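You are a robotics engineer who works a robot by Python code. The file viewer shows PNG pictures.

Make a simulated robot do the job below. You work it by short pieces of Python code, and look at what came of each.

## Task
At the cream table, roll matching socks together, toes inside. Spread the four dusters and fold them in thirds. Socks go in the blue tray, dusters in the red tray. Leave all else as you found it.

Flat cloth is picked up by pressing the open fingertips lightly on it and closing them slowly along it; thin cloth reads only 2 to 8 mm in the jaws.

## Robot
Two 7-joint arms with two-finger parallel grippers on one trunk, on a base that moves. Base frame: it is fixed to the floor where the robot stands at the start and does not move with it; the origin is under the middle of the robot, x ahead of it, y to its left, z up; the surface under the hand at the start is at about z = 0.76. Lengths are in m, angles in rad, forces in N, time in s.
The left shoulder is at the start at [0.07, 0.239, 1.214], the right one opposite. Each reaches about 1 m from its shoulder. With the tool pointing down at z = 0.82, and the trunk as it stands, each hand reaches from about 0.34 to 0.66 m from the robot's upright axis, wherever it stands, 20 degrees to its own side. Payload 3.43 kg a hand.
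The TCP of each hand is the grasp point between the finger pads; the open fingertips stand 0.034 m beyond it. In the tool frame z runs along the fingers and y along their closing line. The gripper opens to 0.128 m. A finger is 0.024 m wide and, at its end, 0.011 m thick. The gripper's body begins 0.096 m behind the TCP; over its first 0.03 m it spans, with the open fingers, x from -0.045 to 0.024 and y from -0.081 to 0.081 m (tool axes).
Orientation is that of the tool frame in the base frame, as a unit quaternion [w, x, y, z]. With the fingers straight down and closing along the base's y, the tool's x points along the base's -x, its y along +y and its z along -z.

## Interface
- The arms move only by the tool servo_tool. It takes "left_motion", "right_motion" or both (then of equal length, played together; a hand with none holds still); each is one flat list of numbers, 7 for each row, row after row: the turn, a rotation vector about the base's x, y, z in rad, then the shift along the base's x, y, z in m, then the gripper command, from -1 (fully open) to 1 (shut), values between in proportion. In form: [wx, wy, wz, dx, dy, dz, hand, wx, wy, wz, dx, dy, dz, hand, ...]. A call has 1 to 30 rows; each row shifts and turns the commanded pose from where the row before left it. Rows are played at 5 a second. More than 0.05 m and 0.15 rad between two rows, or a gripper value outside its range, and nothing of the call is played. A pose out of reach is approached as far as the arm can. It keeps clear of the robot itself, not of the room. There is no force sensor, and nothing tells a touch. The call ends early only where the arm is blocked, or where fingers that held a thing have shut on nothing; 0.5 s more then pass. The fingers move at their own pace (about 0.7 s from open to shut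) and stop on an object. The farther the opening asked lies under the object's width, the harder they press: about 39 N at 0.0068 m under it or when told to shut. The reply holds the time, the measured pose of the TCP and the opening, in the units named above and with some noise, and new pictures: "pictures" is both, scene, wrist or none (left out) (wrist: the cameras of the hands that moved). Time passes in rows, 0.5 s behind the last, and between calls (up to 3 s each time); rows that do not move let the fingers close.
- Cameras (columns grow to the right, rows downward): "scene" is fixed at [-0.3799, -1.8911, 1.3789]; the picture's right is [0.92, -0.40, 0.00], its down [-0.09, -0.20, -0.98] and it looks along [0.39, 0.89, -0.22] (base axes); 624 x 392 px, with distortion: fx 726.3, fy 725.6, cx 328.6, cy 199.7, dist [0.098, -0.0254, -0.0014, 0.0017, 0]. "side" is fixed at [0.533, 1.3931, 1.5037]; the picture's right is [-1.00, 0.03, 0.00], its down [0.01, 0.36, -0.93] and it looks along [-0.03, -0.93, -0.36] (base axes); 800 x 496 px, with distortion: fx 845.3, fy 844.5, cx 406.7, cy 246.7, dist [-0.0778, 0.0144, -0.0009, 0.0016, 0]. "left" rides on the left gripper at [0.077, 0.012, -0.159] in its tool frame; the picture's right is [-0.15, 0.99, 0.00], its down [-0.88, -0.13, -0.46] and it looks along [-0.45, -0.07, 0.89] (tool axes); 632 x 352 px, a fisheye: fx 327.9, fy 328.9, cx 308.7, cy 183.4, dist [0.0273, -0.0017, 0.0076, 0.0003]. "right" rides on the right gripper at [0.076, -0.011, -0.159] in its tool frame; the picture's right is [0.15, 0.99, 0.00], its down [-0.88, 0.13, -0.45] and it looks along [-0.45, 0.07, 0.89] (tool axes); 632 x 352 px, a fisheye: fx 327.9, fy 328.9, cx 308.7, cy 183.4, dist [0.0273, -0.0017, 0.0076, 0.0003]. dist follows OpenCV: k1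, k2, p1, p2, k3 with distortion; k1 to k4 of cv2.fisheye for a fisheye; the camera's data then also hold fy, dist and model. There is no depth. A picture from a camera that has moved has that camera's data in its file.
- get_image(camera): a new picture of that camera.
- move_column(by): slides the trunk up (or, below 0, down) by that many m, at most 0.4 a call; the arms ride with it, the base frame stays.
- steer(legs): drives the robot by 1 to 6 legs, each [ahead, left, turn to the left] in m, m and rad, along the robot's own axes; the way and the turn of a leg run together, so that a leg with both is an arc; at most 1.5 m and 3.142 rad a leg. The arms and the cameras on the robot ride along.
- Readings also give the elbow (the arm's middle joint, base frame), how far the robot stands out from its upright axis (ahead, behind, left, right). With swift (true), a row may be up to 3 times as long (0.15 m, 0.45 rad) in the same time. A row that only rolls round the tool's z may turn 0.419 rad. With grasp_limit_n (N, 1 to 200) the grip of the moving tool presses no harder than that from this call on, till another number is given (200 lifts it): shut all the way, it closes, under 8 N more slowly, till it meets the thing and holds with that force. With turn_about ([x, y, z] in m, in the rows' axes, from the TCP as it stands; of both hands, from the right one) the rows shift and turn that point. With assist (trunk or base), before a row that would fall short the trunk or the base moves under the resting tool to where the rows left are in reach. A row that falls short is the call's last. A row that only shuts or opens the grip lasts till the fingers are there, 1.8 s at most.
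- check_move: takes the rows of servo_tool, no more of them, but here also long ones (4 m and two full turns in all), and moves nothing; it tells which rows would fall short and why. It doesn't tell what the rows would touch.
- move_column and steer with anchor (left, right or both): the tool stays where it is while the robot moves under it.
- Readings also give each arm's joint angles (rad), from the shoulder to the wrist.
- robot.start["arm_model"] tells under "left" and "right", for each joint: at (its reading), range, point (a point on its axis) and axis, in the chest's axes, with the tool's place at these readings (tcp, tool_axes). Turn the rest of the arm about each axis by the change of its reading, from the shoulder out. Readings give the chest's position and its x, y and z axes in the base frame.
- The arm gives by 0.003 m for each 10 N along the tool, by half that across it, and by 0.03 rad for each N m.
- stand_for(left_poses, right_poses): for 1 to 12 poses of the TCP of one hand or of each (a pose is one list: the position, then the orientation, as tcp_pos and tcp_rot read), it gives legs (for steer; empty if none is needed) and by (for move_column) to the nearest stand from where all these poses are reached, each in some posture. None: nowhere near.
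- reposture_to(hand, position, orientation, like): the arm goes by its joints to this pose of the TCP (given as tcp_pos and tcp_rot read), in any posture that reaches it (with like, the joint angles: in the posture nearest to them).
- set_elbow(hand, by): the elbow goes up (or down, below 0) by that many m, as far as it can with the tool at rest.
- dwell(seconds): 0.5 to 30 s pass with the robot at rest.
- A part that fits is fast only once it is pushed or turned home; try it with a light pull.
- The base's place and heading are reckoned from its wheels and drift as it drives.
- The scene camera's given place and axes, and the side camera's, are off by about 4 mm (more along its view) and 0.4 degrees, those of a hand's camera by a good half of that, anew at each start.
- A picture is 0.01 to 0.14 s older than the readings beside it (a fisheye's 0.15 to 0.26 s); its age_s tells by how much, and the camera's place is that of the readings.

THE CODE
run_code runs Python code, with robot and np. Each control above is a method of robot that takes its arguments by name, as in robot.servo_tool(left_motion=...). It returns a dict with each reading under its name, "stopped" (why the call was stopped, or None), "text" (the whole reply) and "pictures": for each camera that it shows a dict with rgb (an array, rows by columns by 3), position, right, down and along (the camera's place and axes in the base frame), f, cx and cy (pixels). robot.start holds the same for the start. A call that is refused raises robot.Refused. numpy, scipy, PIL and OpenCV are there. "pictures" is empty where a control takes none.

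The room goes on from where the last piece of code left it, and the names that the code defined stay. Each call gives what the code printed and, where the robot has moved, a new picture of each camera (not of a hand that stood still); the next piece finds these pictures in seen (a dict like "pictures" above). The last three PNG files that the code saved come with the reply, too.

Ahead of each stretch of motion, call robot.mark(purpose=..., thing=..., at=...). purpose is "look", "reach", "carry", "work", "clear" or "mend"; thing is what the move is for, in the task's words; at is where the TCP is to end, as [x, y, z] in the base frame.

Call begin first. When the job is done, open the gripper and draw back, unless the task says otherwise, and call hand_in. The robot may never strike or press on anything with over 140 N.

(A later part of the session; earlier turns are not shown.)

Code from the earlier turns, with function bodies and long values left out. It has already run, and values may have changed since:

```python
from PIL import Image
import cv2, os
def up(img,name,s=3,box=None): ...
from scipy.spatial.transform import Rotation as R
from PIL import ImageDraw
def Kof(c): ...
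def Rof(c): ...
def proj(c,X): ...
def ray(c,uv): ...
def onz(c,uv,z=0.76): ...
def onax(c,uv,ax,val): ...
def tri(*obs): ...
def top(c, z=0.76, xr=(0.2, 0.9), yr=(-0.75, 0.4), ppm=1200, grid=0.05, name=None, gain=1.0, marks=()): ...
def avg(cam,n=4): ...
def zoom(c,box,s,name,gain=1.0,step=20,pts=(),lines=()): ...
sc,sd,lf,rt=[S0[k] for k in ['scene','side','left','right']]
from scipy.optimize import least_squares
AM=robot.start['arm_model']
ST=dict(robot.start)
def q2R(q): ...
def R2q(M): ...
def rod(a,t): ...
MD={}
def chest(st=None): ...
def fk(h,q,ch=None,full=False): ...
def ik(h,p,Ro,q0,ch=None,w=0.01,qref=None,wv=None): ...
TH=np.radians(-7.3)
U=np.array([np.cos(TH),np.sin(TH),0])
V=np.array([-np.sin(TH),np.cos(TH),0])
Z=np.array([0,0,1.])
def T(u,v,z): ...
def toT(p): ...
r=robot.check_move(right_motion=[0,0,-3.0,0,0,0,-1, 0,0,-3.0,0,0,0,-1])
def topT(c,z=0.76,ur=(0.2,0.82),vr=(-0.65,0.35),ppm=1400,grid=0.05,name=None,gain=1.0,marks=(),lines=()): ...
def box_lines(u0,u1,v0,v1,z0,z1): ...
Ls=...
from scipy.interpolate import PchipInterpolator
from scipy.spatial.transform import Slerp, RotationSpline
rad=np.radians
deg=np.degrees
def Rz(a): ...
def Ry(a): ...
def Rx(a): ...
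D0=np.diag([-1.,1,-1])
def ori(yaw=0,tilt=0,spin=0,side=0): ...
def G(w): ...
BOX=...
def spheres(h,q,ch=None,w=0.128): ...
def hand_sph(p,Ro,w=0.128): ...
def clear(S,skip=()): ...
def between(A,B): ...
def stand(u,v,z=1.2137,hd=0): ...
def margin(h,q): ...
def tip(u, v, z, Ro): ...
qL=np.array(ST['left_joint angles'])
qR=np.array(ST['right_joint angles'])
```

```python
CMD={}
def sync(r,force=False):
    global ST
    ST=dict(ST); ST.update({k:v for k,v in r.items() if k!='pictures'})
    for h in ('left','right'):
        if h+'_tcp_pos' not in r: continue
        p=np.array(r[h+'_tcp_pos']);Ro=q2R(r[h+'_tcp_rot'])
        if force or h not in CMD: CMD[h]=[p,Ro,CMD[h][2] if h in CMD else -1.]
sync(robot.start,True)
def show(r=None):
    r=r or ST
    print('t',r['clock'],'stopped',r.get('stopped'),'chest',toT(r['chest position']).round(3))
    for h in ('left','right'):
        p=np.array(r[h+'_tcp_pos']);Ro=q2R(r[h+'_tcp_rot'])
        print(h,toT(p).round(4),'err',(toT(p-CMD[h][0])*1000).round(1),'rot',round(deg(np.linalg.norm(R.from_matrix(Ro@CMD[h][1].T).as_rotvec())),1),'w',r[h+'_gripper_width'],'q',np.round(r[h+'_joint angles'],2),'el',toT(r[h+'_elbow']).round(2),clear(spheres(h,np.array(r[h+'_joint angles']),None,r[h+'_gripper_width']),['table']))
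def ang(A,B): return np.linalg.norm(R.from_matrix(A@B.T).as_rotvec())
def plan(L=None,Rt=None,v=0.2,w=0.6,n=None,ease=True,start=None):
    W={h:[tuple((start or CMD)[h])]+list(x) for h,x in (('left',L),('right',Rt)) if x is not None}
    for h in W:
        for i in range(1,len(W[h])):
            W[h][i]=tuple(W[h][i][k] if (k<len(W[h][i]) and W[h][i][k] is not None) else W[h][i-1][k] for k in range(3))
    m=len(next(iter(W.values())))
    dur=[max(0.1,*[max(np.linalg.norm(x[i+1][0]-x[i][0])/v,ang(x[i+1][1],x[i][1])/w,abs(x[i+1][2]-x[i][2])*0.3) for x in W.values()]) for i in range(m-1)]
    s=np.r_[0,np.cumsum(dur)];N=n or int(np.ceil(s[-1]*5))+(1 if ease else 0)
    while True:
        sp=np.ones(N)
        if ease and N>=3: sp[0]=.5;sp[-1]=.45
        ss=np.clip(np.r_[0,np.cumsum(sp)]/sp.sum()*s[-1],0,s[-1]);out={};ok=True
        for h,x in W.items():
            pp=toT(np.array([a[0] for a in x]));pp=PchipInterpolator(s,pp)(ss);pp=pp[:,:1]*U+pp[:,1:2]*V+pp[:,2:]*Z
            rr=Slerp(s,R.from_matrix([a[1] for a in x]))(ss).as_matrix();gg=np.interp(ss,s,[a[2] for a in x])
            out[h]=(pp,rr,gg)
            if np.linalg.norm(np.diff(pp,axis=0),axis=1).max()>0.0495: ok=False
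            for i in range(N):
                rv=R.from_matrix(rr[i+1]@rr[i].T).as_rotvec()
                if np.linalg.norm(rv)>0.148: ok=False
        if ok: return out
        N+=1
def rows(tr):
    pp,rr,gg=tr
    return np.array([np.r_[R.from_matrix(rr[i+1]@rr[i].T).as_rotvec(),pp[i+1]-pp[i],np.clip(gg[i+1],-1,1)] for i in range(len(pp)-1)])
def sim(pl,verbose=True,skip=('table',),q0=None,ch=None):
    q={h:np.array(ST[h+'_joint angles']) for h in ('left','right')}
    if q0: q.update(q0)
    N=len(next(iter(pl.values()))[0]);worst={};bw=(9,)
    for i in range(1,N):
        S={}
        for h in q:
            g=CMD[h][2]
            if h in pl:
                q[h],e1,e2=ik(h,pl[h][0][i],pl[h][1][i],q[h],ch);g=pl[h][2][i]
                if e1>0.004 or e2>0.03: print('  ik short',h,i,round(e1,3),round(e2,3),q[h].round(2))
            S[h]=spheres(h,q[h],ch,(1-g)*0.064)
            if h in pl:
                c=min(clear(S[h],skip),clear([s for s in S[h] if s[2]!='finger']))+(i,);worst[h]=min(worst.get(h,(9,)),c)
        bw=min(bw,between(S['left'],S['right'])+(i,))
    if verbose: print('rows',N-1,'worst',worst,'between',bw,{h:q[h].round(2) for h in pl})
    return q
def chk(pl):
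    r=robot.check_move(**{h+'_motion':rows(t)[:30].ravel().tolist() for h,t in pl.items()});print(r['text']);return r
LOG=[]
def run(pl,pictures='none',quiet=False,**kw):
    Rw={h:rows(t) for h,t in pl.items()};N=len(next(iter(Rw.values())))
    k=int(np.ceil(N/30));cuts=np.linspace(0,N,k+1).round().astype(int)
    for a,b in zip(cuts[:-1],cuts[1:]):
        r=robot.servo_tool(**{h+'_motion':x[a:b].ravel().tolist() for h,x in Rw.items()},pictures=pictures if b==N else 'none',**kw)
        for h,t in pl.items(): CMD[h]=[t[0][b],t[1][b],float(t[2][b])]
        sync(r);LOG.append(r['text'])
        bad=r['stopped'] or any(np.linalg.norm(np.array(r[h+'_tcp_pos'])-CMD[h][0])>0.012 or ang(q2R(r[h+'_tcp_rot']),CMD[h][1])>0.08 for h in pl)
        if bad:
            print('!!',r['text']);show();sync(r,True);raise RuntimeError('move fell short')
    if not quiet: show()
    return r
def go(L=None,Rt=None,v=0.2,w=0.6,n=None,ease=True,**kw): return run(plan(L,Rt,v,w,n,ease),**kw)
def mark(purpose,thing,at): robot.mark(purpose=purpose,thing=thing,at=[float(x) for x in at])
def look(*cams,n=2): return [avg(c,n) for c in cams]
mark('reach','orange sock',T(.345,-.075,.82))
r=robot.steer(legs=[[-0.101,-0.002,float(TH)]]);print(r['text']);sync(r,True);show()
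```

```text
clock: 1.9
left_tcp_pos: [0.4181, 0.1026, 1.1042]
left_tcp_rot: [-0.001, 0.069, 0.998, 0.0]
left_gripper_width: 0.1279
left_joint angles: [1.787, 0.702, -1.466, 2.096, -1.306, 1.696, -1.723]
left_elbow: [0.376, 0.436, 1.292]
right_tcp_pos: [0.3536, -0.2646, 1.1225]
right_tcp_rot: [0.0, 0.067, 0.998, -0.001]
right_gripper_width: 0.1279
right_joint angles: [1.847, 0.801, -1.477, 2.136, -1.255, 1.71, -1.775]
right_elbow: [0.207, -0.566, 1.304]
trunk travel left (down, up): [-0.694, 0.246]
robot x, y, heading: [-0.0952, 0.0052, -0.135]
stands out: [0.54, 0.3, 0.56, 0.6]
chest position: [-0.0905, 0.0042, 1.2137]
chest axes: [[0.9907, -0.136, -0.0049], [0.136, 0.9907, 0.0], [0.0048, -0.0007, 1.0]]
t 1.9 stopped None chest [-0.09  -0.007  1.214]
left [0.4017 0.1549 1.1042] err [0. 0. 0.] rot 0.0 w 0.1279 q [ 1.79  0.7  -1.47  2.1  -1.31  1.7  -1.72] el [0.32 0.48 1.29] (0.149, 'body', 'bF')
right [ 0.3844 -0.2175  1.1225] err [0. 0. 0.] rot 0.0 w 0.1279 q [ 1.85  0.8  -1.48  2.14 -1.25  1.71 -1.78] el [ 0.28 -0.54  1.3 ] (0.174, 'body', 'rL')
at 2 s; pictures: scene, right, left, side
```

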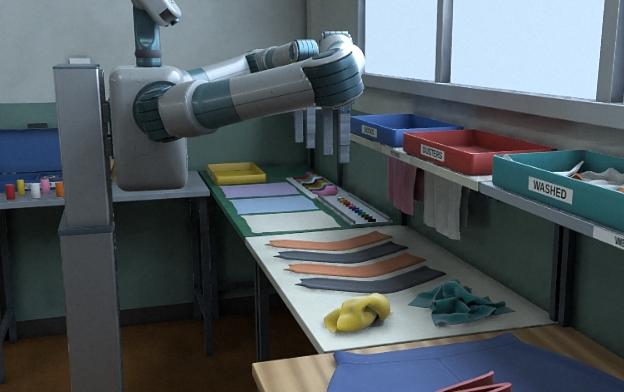

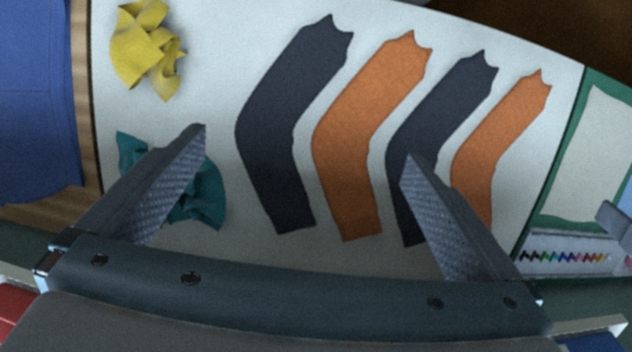

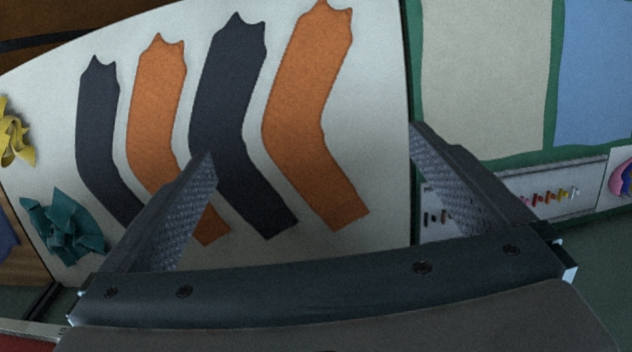

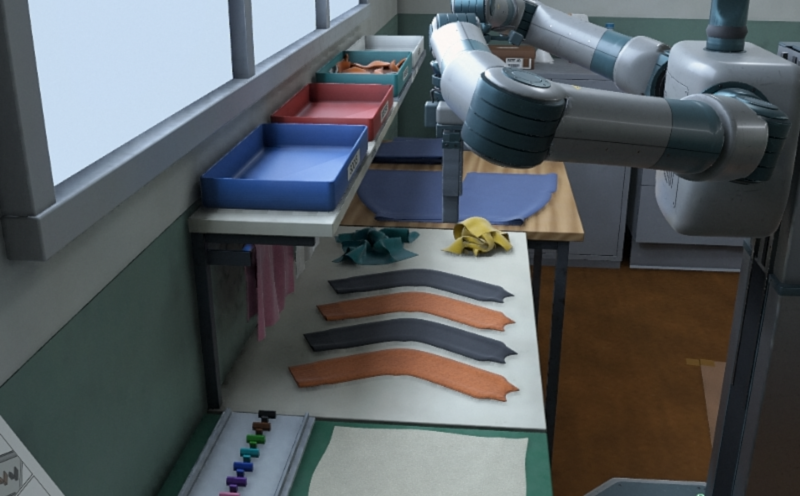

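```python
S1={k:avg(k,4) for k in ['left','right']}
topT(S1['left'],0.765,name='a.png',gain=1.3);topT(S1['right'],0.765,name='b.png',gain=1.3)
zoom(S1['right'],(90,0,210,120),10,'c.png',1.2,step=10)
```

```text
at 2 s; pictures: a.png, b.png, c.png
```

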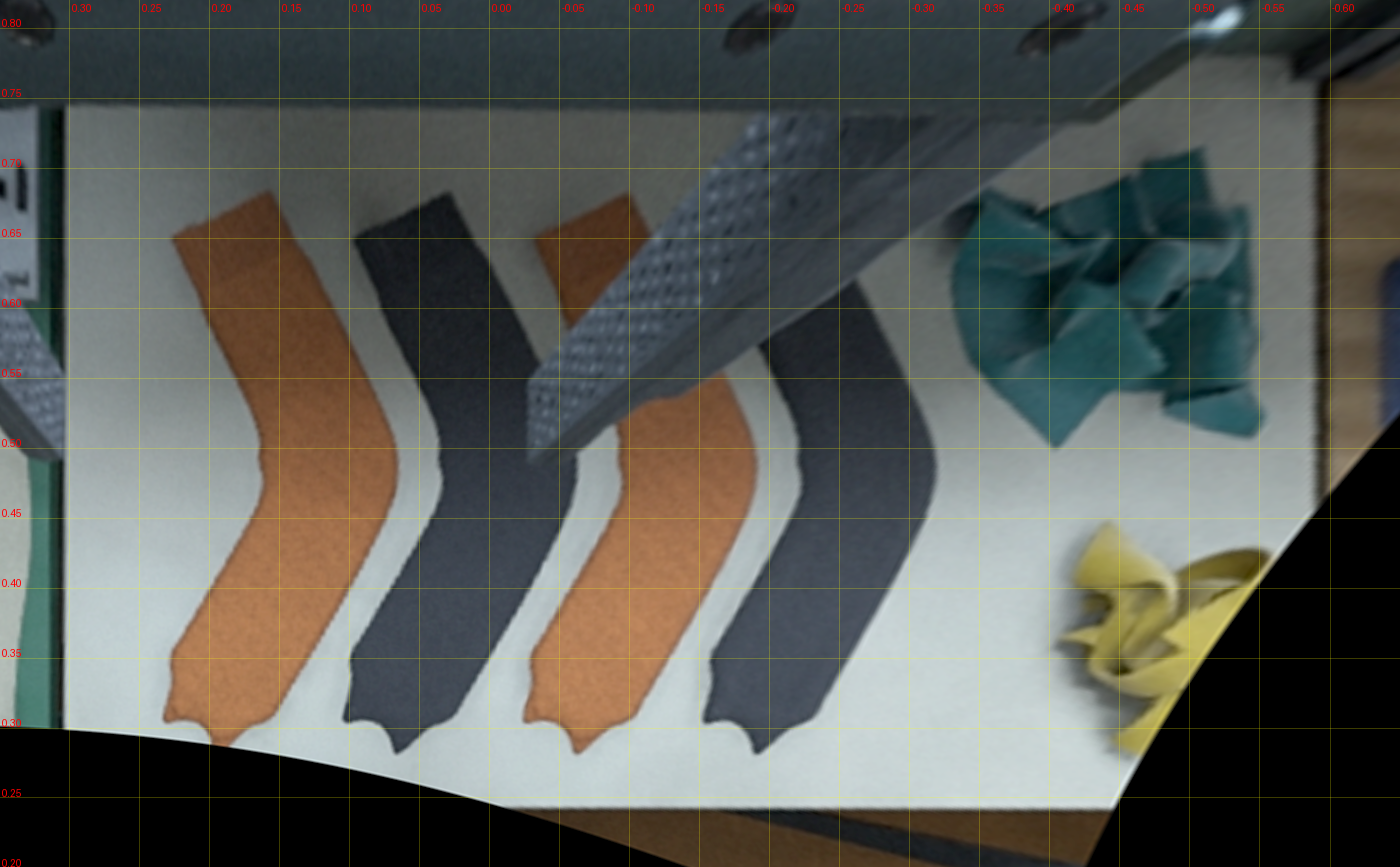

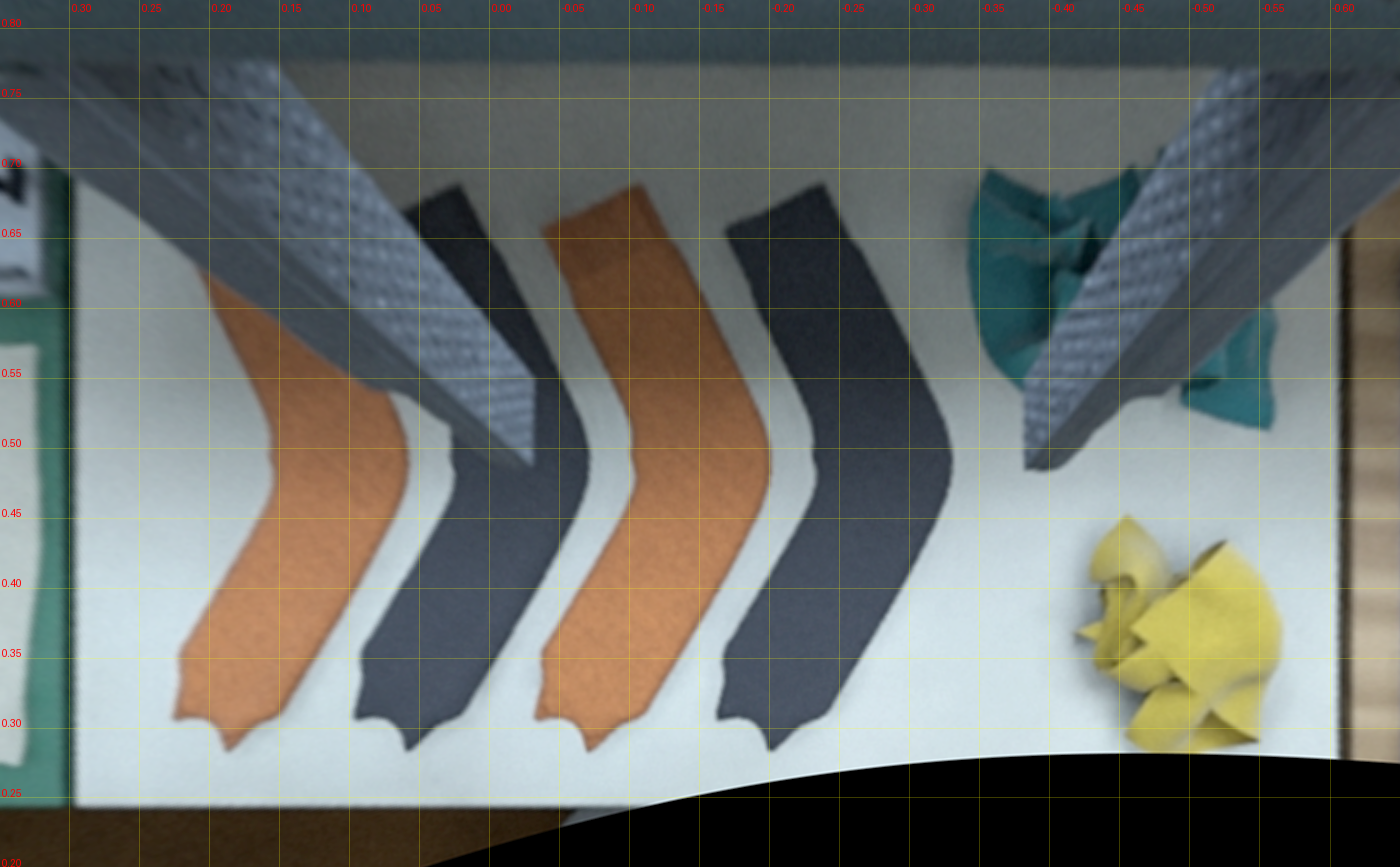

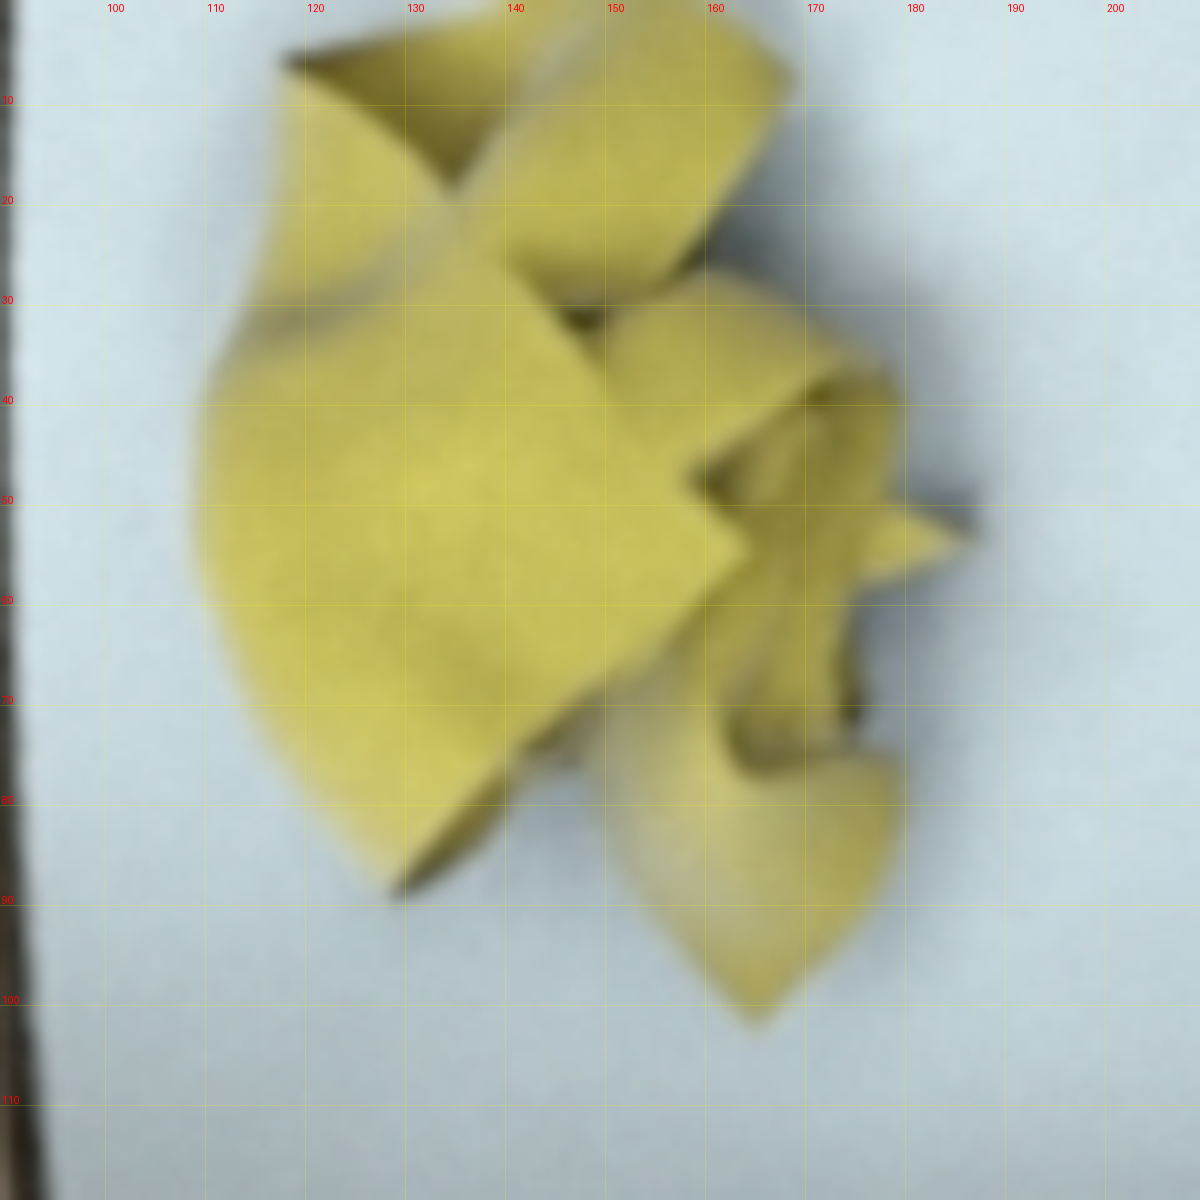

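```python
RL=ori(-28,8);RR=ori(23,35)
pT=(.342,-.076);pC=(.629,-.088)
pl=plan(L=[(T(.35,.0,.94),ori(-18,5),G(.07)),(tip(*pT,.795,RL),RL,G(.05))],Rt=[(T(.50,-.15,.92),ori(15,24),G(.07)),(tip(*pC,.795,RR),RR,G(.05))])
sim(pl);chk(pl)
```

```text
rows 11 worst {'left': (0.095, 'elbow', 'shelf', 11), 'right': (0.028, 'wrist', 'shelf', 11)} between (0.048, 'body', 'body', 6) {'left': array([ 1.37,  0.16, -1.8 ,  2.03, -2.01,  1.41, -1.68]), 'right': array([ 1.31,  0.54, -1.72,  1.71, -2.37,  0.95, -2.1 ])}
every row is in reach
at 2 s; pictures: scene, side
```

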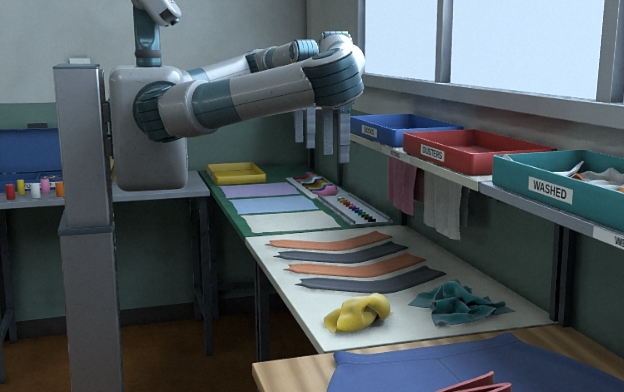

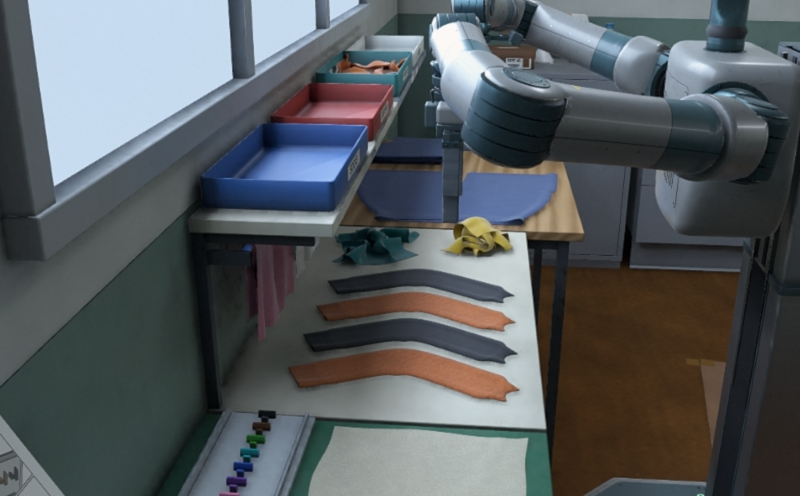

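```python
RL=ori(-28,10);RR=ori(23,40)
pl=plan(L=[(T(.335,.01,.94),ori(-18,6),G(.07)),(tip(*pT,.79,RL),RL,G(.05))],Rt=[(T(.505,-.16,.92),ori(15,27),G(.07)),(tip(*pC,.79,RR),RR,G(.05))])
sim(pl)
mark('reach','orange sock',tip(*pT,.76,RL))
run(pl)
a,b=look('left','right')
topT(a,0.765,ur=(.22,.5),vr=(-.25,.1),ppm=2500,name='a.png',gain=1.3,marks=[pT]);topT(b,0.765,ur=(.5,.78),vr=(-.25,.1),ppm=2500,name='b.png',gain=1.6,marks=[pC])
```

```text
rows 11 worst {'left': (0.096, 'elbow', 'shelf', 10), 'right': (0.052, 'wrist', 'shelf', 11)} between (0.061, 'body', 'wrist', 8) {'left': array([ 1.36,  0.16, -1.82,  2.05, -2.06,  1.41, -1.66]), 'right': array([ 1.27,  0.56, -1.71,  1.74, -2.52,  0.92, -2.02])}
t 5.6 stopped None chest [-0.091 -0.008  1.213]
left [ 0.3347 -0.0732  0.8267] err [-2.1  0.1  1.1] rot 0.3 w 0.0489 q [ 1.36  0.16 -1.81  2.07 -2.07  1.43 -1.64] el [0.39 0.27 1.12] (0.096, 'elbow', 'shelf')
right [ 0.6069 -0.0966  0.8247] err [-2.  -0.   0.9] rot 0.2 w 0.0489 q [ 1.25  0.57 -1.69  1.77 -2.53  0.94 -2.02] el [ 0.33 -0.45  1.09] (0.055, 'wrist', 'shelf')
at 6 s; pictures: scene, right, left, side, a.png, b.png
```

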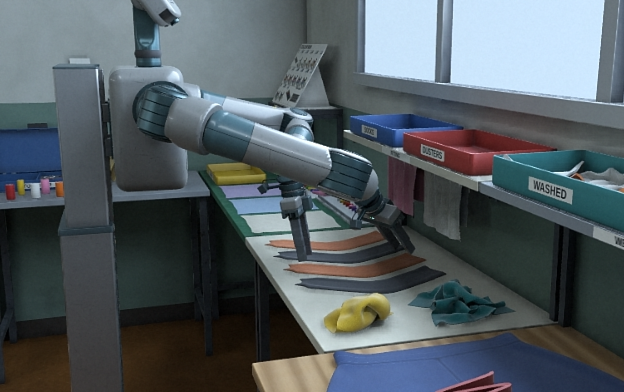

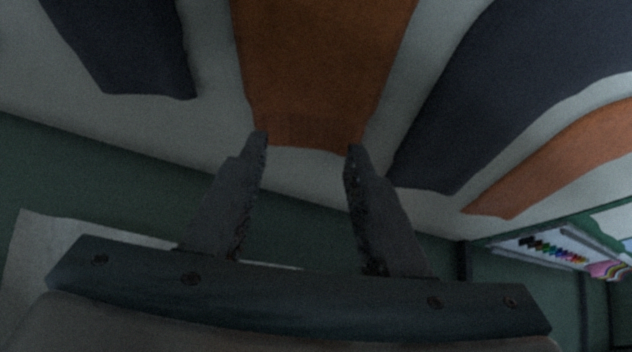

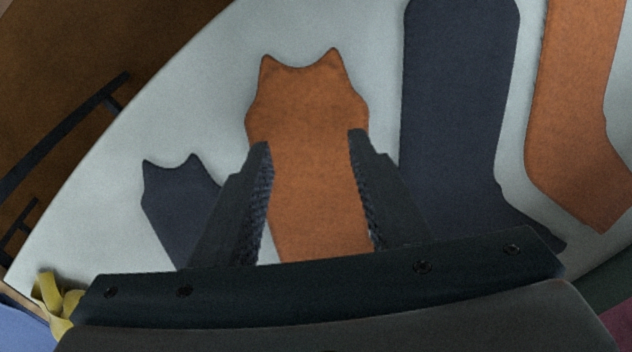

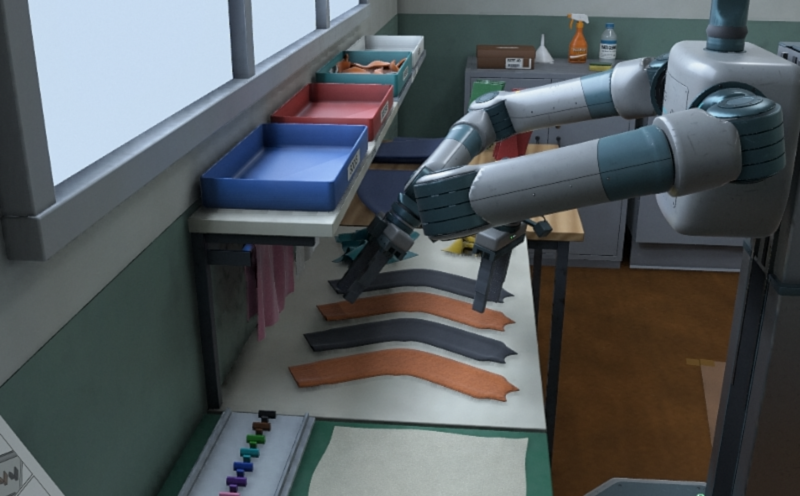

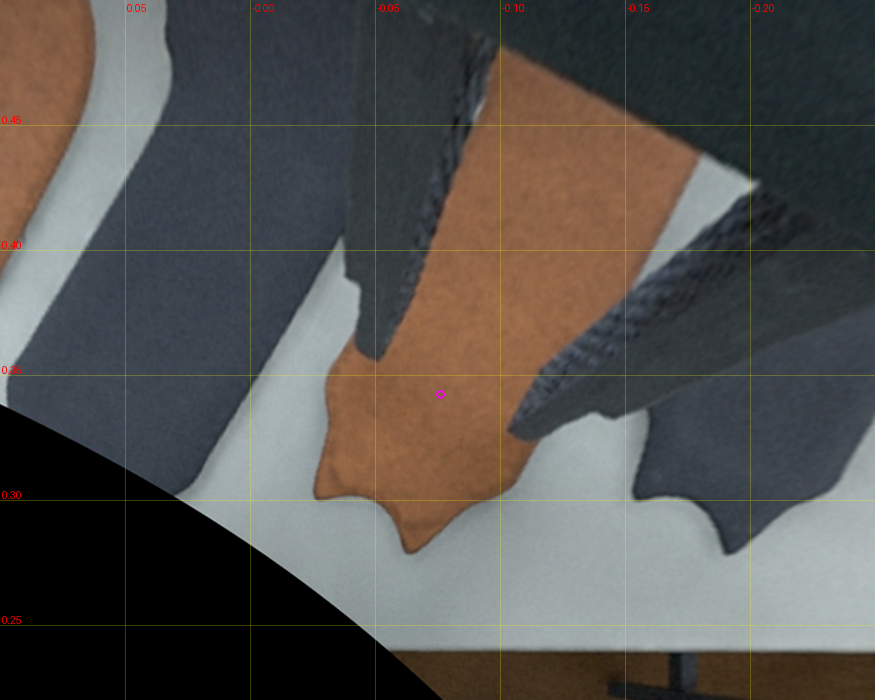

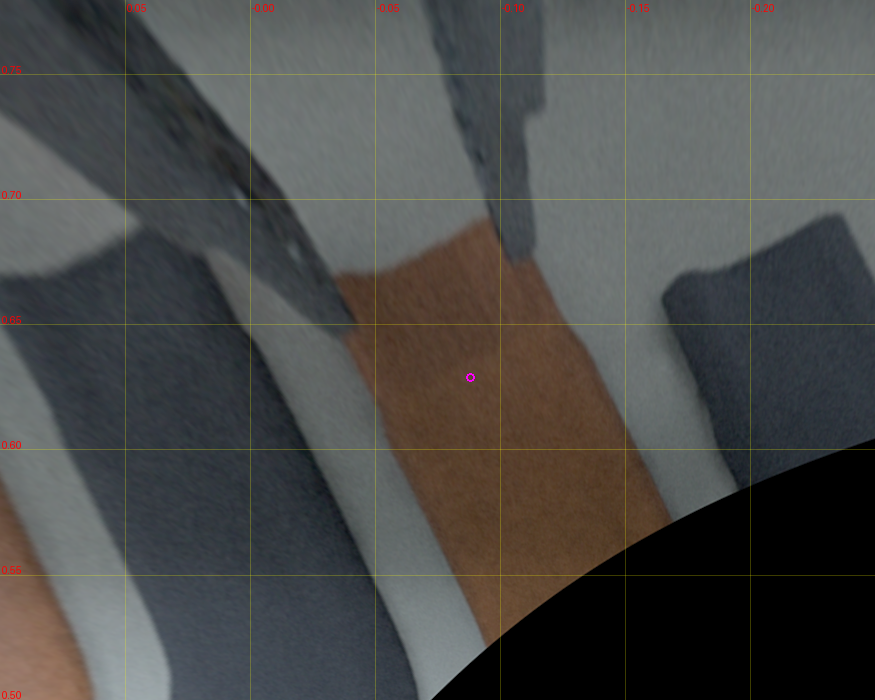

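```python
pT=(.343,-.077);pC=(.632,-.087)
go(L=[(tip(*pT,.7615,RL),RL,G(.05))],Rt=[(tip(*pC,.7615,RR),RR,G(.05))],v=0.05)
```

```text
t 6.9 stopped None chest [-0.091 -0.008  1.214]
left [ 0.3351 -0.0745  0.7989] err [-2.7 -0.3  1.8] rot 0.3 w 0.0489 q [ 1.32  0.16 -1.84  2.04 -2.12  1.4  -1.65] el [0.39 0.26 1.1 ] (0.099, 'elbow', 'shelf')
right [ 0.61   -0.0947  0.7977] err [-1.9  0.9  2.4] rot 0.2 w 0.0489 q [ 1.22  0.55 -1.7   1.71 -2.57  0.9  -2.02] el [ 0.33 -0.45  1.08] (0.068, 'wrist', 'shelf')
at 7 s; pictures: scene, right, left, side
```

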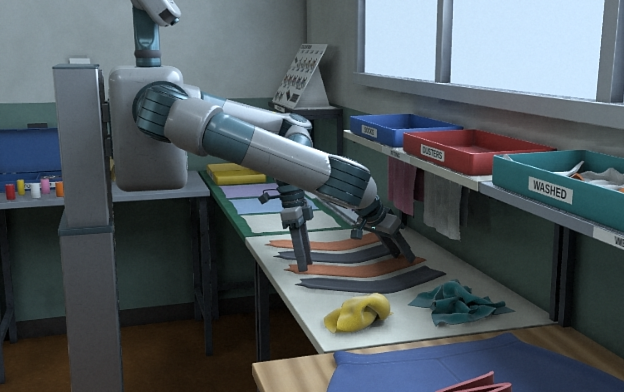

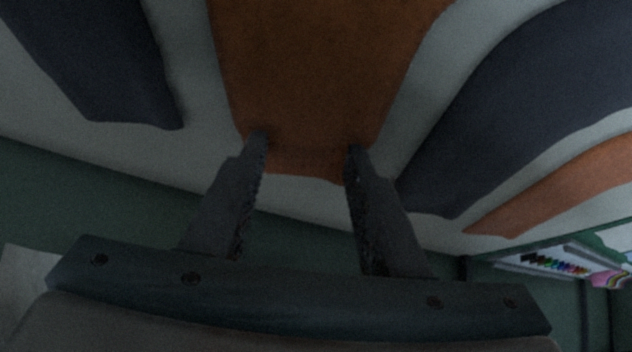

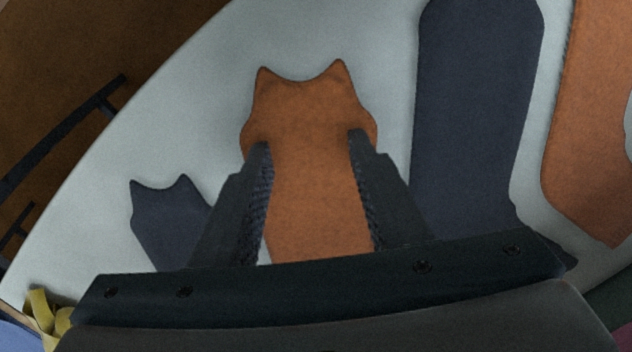

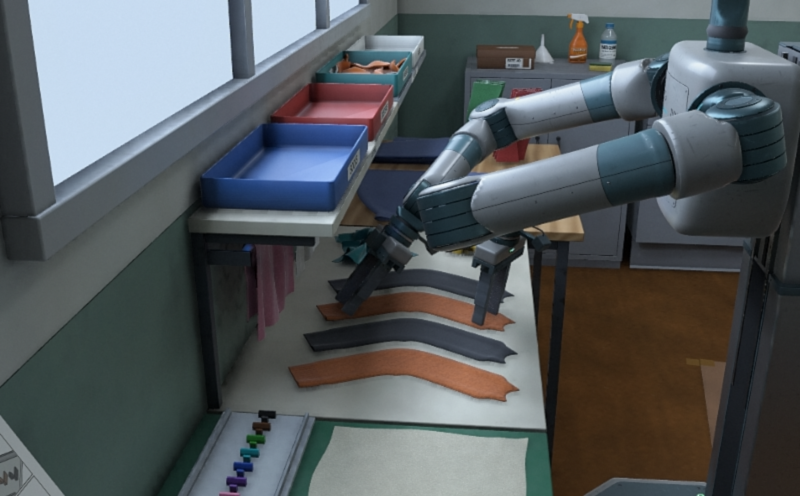

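```python
go(L=[(tip(*pT,.7605,RL),RL,1.0)],Rt=[(tip(*pC,.761,RR),RR,1.0)],n=9,ease=False)
```

```text
t 10.6 stopped None chest [-0.091 -0.008  1.213]
left [ 0.3354 -0.0744  0.7984] err [-2.4 -0.2  2.3] rot 0.4 w 0.0036 q [ 1.32  0.16 -1.85  2.03 -2.12  1.4  -1.65] el [0.39 0.26 1.1 ] (0.1, 'elbow', 'shelf')
right [ 0.6097 -0.0954  0.7975] err [-2.2  0.1  2.7] rot 0.4 w 0.0034 q [ 1.21  0.55 -1.7   1.71 -2.57  0.9  -2.02] el [ 0.33 -0.45  1.08] (0.069, 'wrist', 'shelf')
at 11 s; pictures: scene, right, left, side
```

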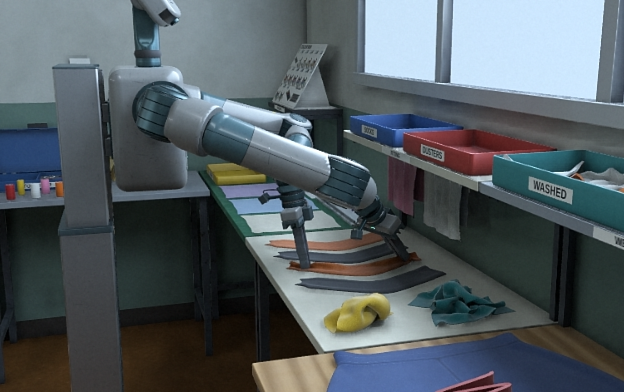

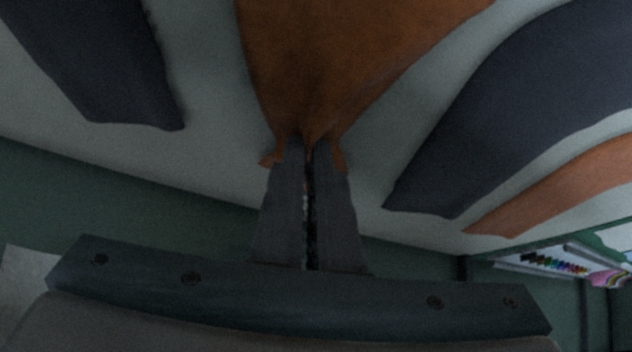

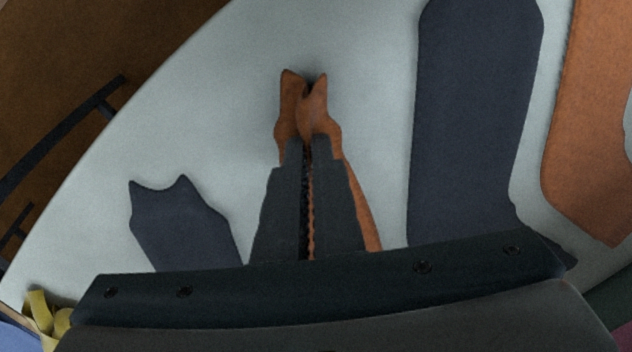

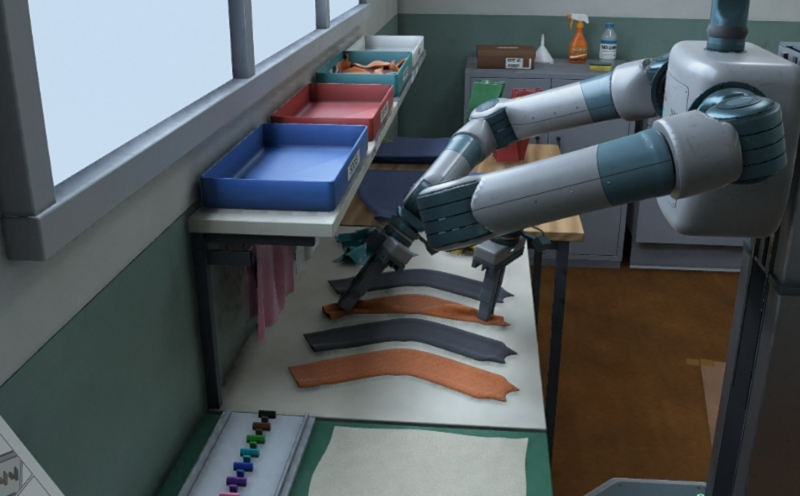

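```python
def off(h,du=0,dv=0,dz=0,Ro=None,g=None,base=None):
    b=base or CMD[h]
    return (b[0]+T(du,dv,dz),b[1] if Ro is None else Ro,b[2] if g is None else g)
B0={h:list(CMD[h]) for h in CMD}
pl=plan(L=[off('left',-.005,-.012,.05),off('left',-.022,-.005,.125)],Rt=[off('right',-.007,-.012,.05),off('right',-.025,-.005,.125)],v=0.12)
sim(pl)
mark('carry','orange sock',B0['left'][0]+T(0,.26,.01))
run(pl)
a,=look('side');zoom(a,(280,180,560,420),5,'a.png',1.3)
a,=look('scene');zoom(a,(250,160,450,310),6,'b.png',1.3)
```

```text
rows 7 worst {'left': (0.093, 'elbow', 'bF', 5), 'right': (0.013, 'body', 'shelf', 7)} between (0.068, 'flange', 'wrist', 4) {'left': array([ 1.49,  0.14, -1.68,  2.16, -1.88,  1.52, -1.58]), 'right': array([ 1.4 ,  0.62, -1.65,  1.92, -2.39,  1.07, -2.03])}
t 13.9 stopped None chest [-0.091 -0.008  1.214]
left [ 0.3134 -0.0798  0.9225] err [-2.4 -0.6  1.4] rot 0.4 w 0.0036 q [ 1.49  0.13 -1.67  2.18 -1.88  1.53 -1.56] el [0.4  0.25 1.18] (0.094, 'elbow', 'bL')
right [ 0.585  -0.101   0.9207] err [-1.9 -0.4  0.9] rot 0.3 w 0.0034 q [ 1.41  0.63 -1.66  1.95 -2.39  1.07 -2.01] el [ 0.33 -0.48  1.15] (0.014, 'body', 'shelf')
at 14 s; pictures: scene, right, left, side, a.png, b.png
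```

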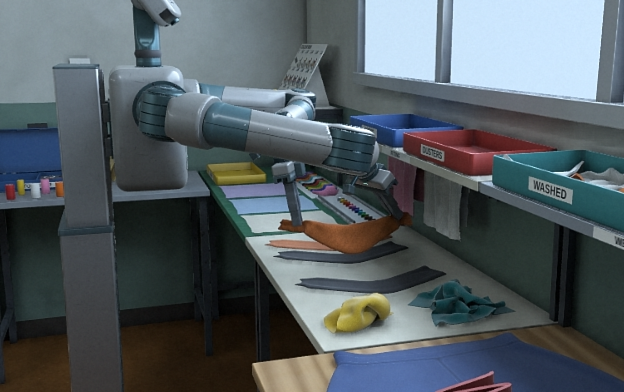

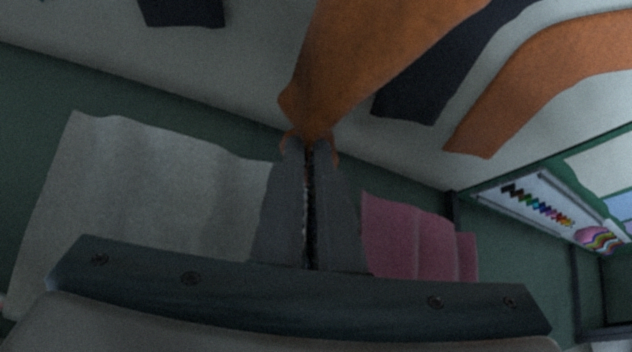

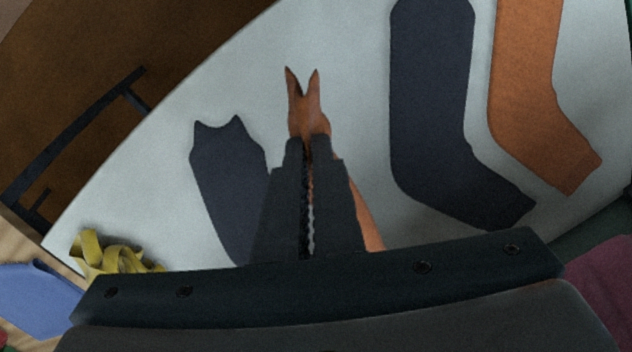

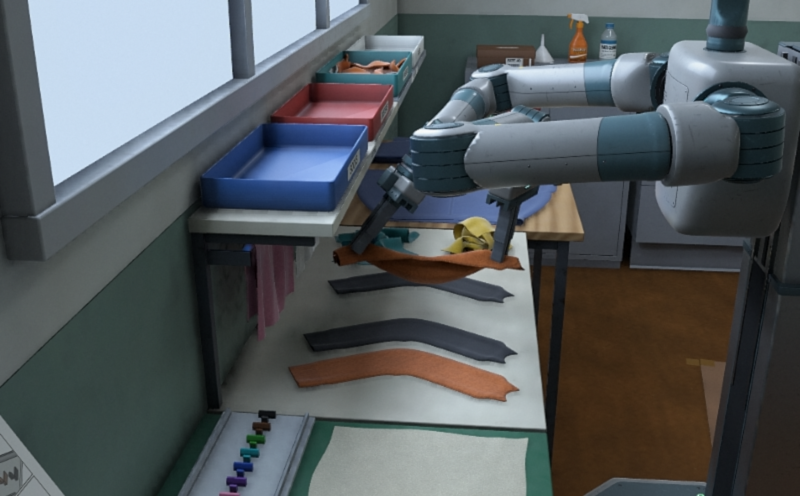

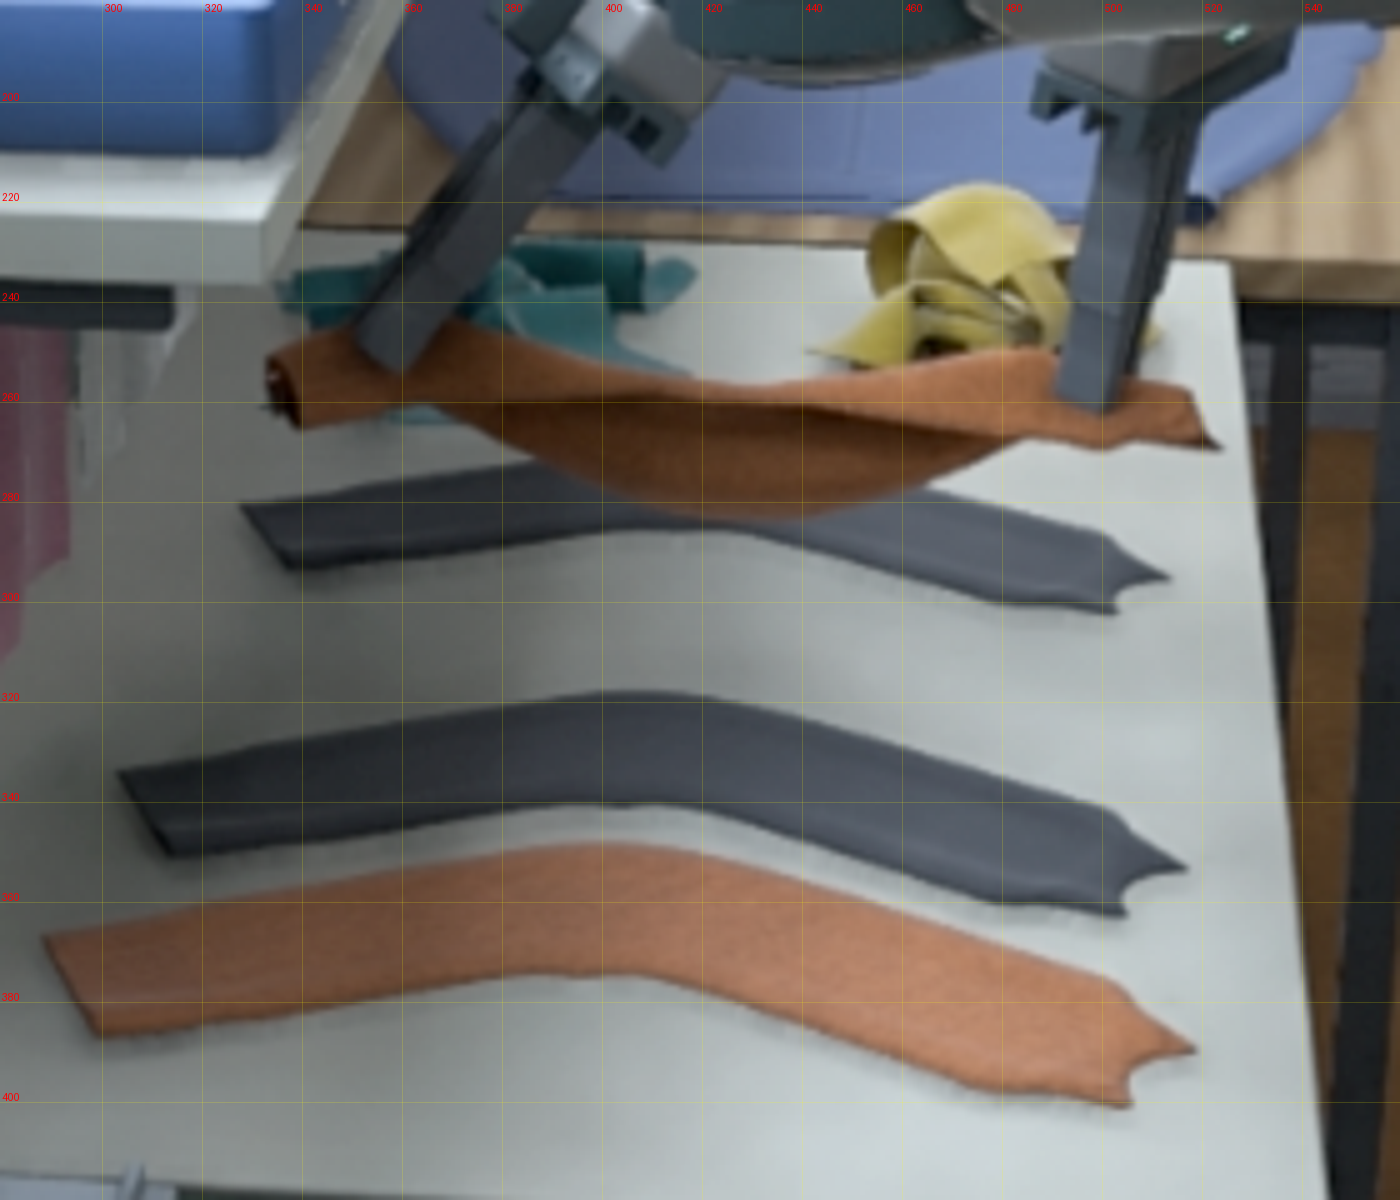

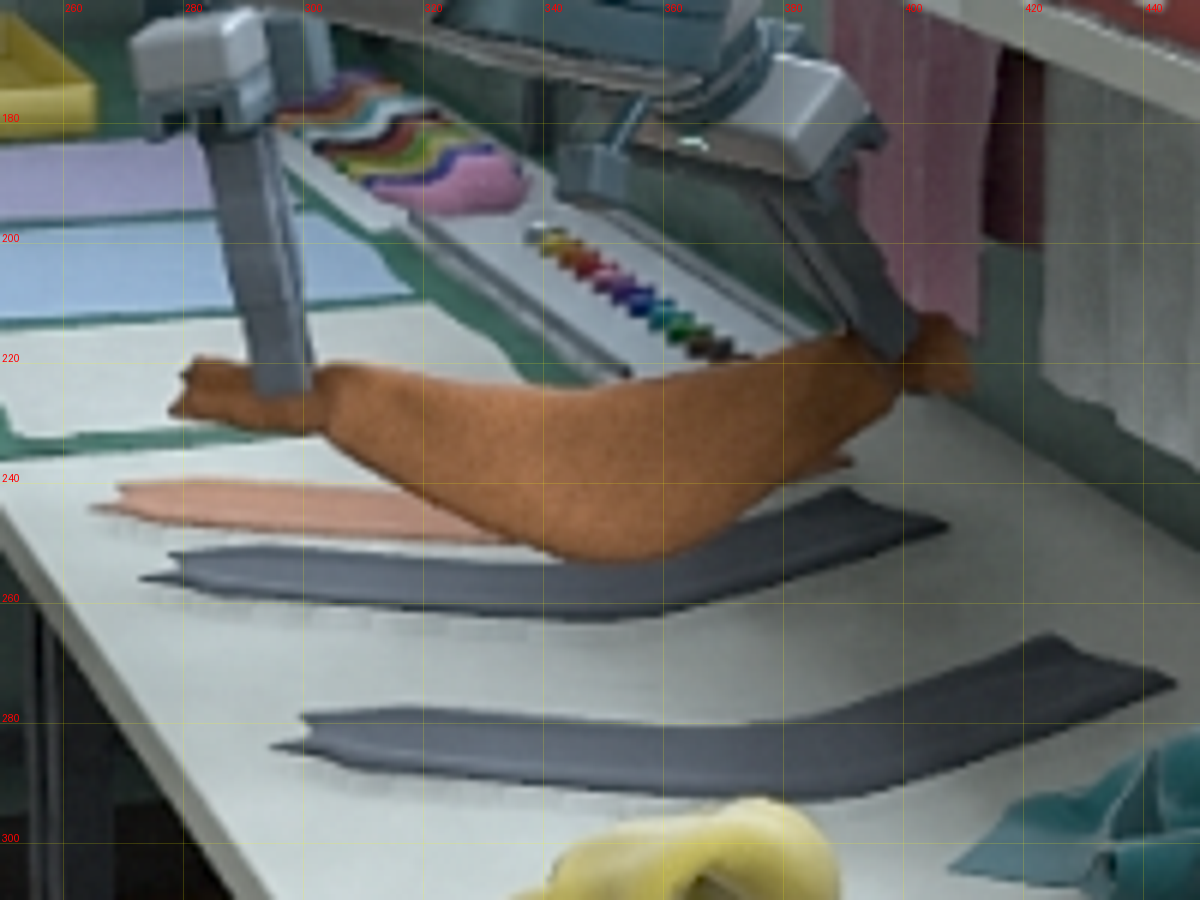

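```python
a,b=look('scene','side')
X,e=tri((a,(350,253.5)),(b,(432,283.3)));print(toT(X),e)
pl=plan(L=[off('left',-.018,.12,.115,base=B0['left']),off('left',-.005,.205,.085,base=B0['left']),off('left',0,.245,.048,base=B0['left']),off('left',0,.26,.010,base=B0['left'])],
        Rt=[off('right',-.02,.12,.115,base=B0['right']),off('right',-.007,.205,.085,base=B0['right']),off('right',0,.245,.048,base=B0['right']),off('right',0,.26,.010,base=B0['right'])],v=0.13)
sim(pl);chk(pl)
```

```text
[ 0.45021216 -0.13035053  0.8111    ] [0.0014, 0.0014]
rows 14 worst {'left': (0.095, 'elbow', 'bL', 1), 'right': (0.013, 'body', 'shelf', 1)} between (0.068, 'flange', 'wrist', 1) {'left': array([ 1.33,  0.85, -1.88,  2.33, -2.2 ,  1.26, -2.01]), 'right': array([ 1.23, -0.03, -1.71,  1.29, -2.53,  1.02, -1.92])}
every row is in reach
at 14 s; pictures: scene, side
```

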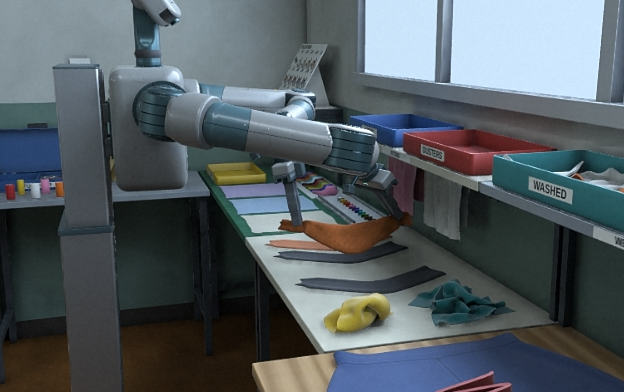

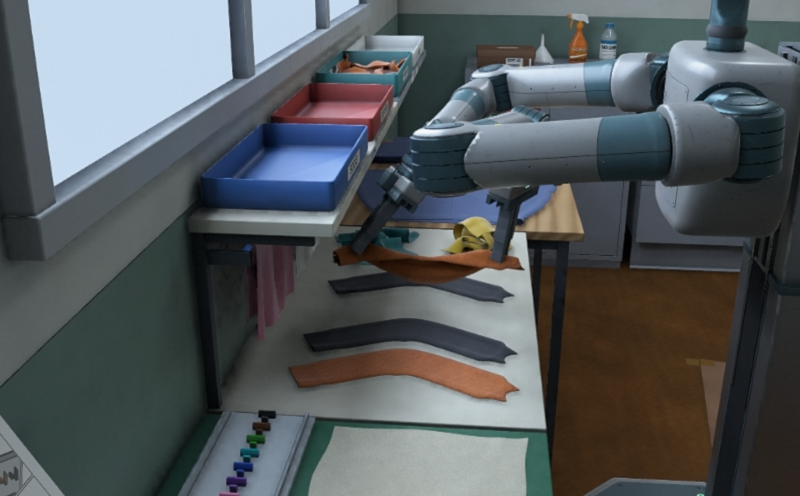

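```python
wp=[(-.022,.12,.118),(-.008,.197,.085),(0,.242,.048),(0,.26,.009)]
pl=plan(L=[off('left',*w_,base=B0['left']) for w_ in wp],Rt=[off('right',*w_,base=B0['right']) for w_ in wp],v=0.13)
run(pl)
a,=look('side');zoom(a,(260,250,560,440),5,'a.png',1.3)
```

```text
t 18.0 stopped None chest [-0.091 -0.006  1.214]
left [0.3353 0.1857 0.8066] err [-2.5 -0.1  1.5] rot 0.3 w 0.0036 q [ 1.33  0.85 -1.89  2.36 -2.22  1.27 -1.99] el [0.27 0.53 1.13] (0.106, 'finger', 'green')
right [0.6099 0.1644 0.8043] err [-2.  -0.   0.5] rot 0.2 w 0.0034 q [ 1.23 -0.02 -1.72  1.32 -2.55  1.03 -1.9 ] el [ 0.37 -0.21  1.07] (0.065, 'wrist', 'shelf')
at 18 s; pictures: scene, right, left, side, a.png
```

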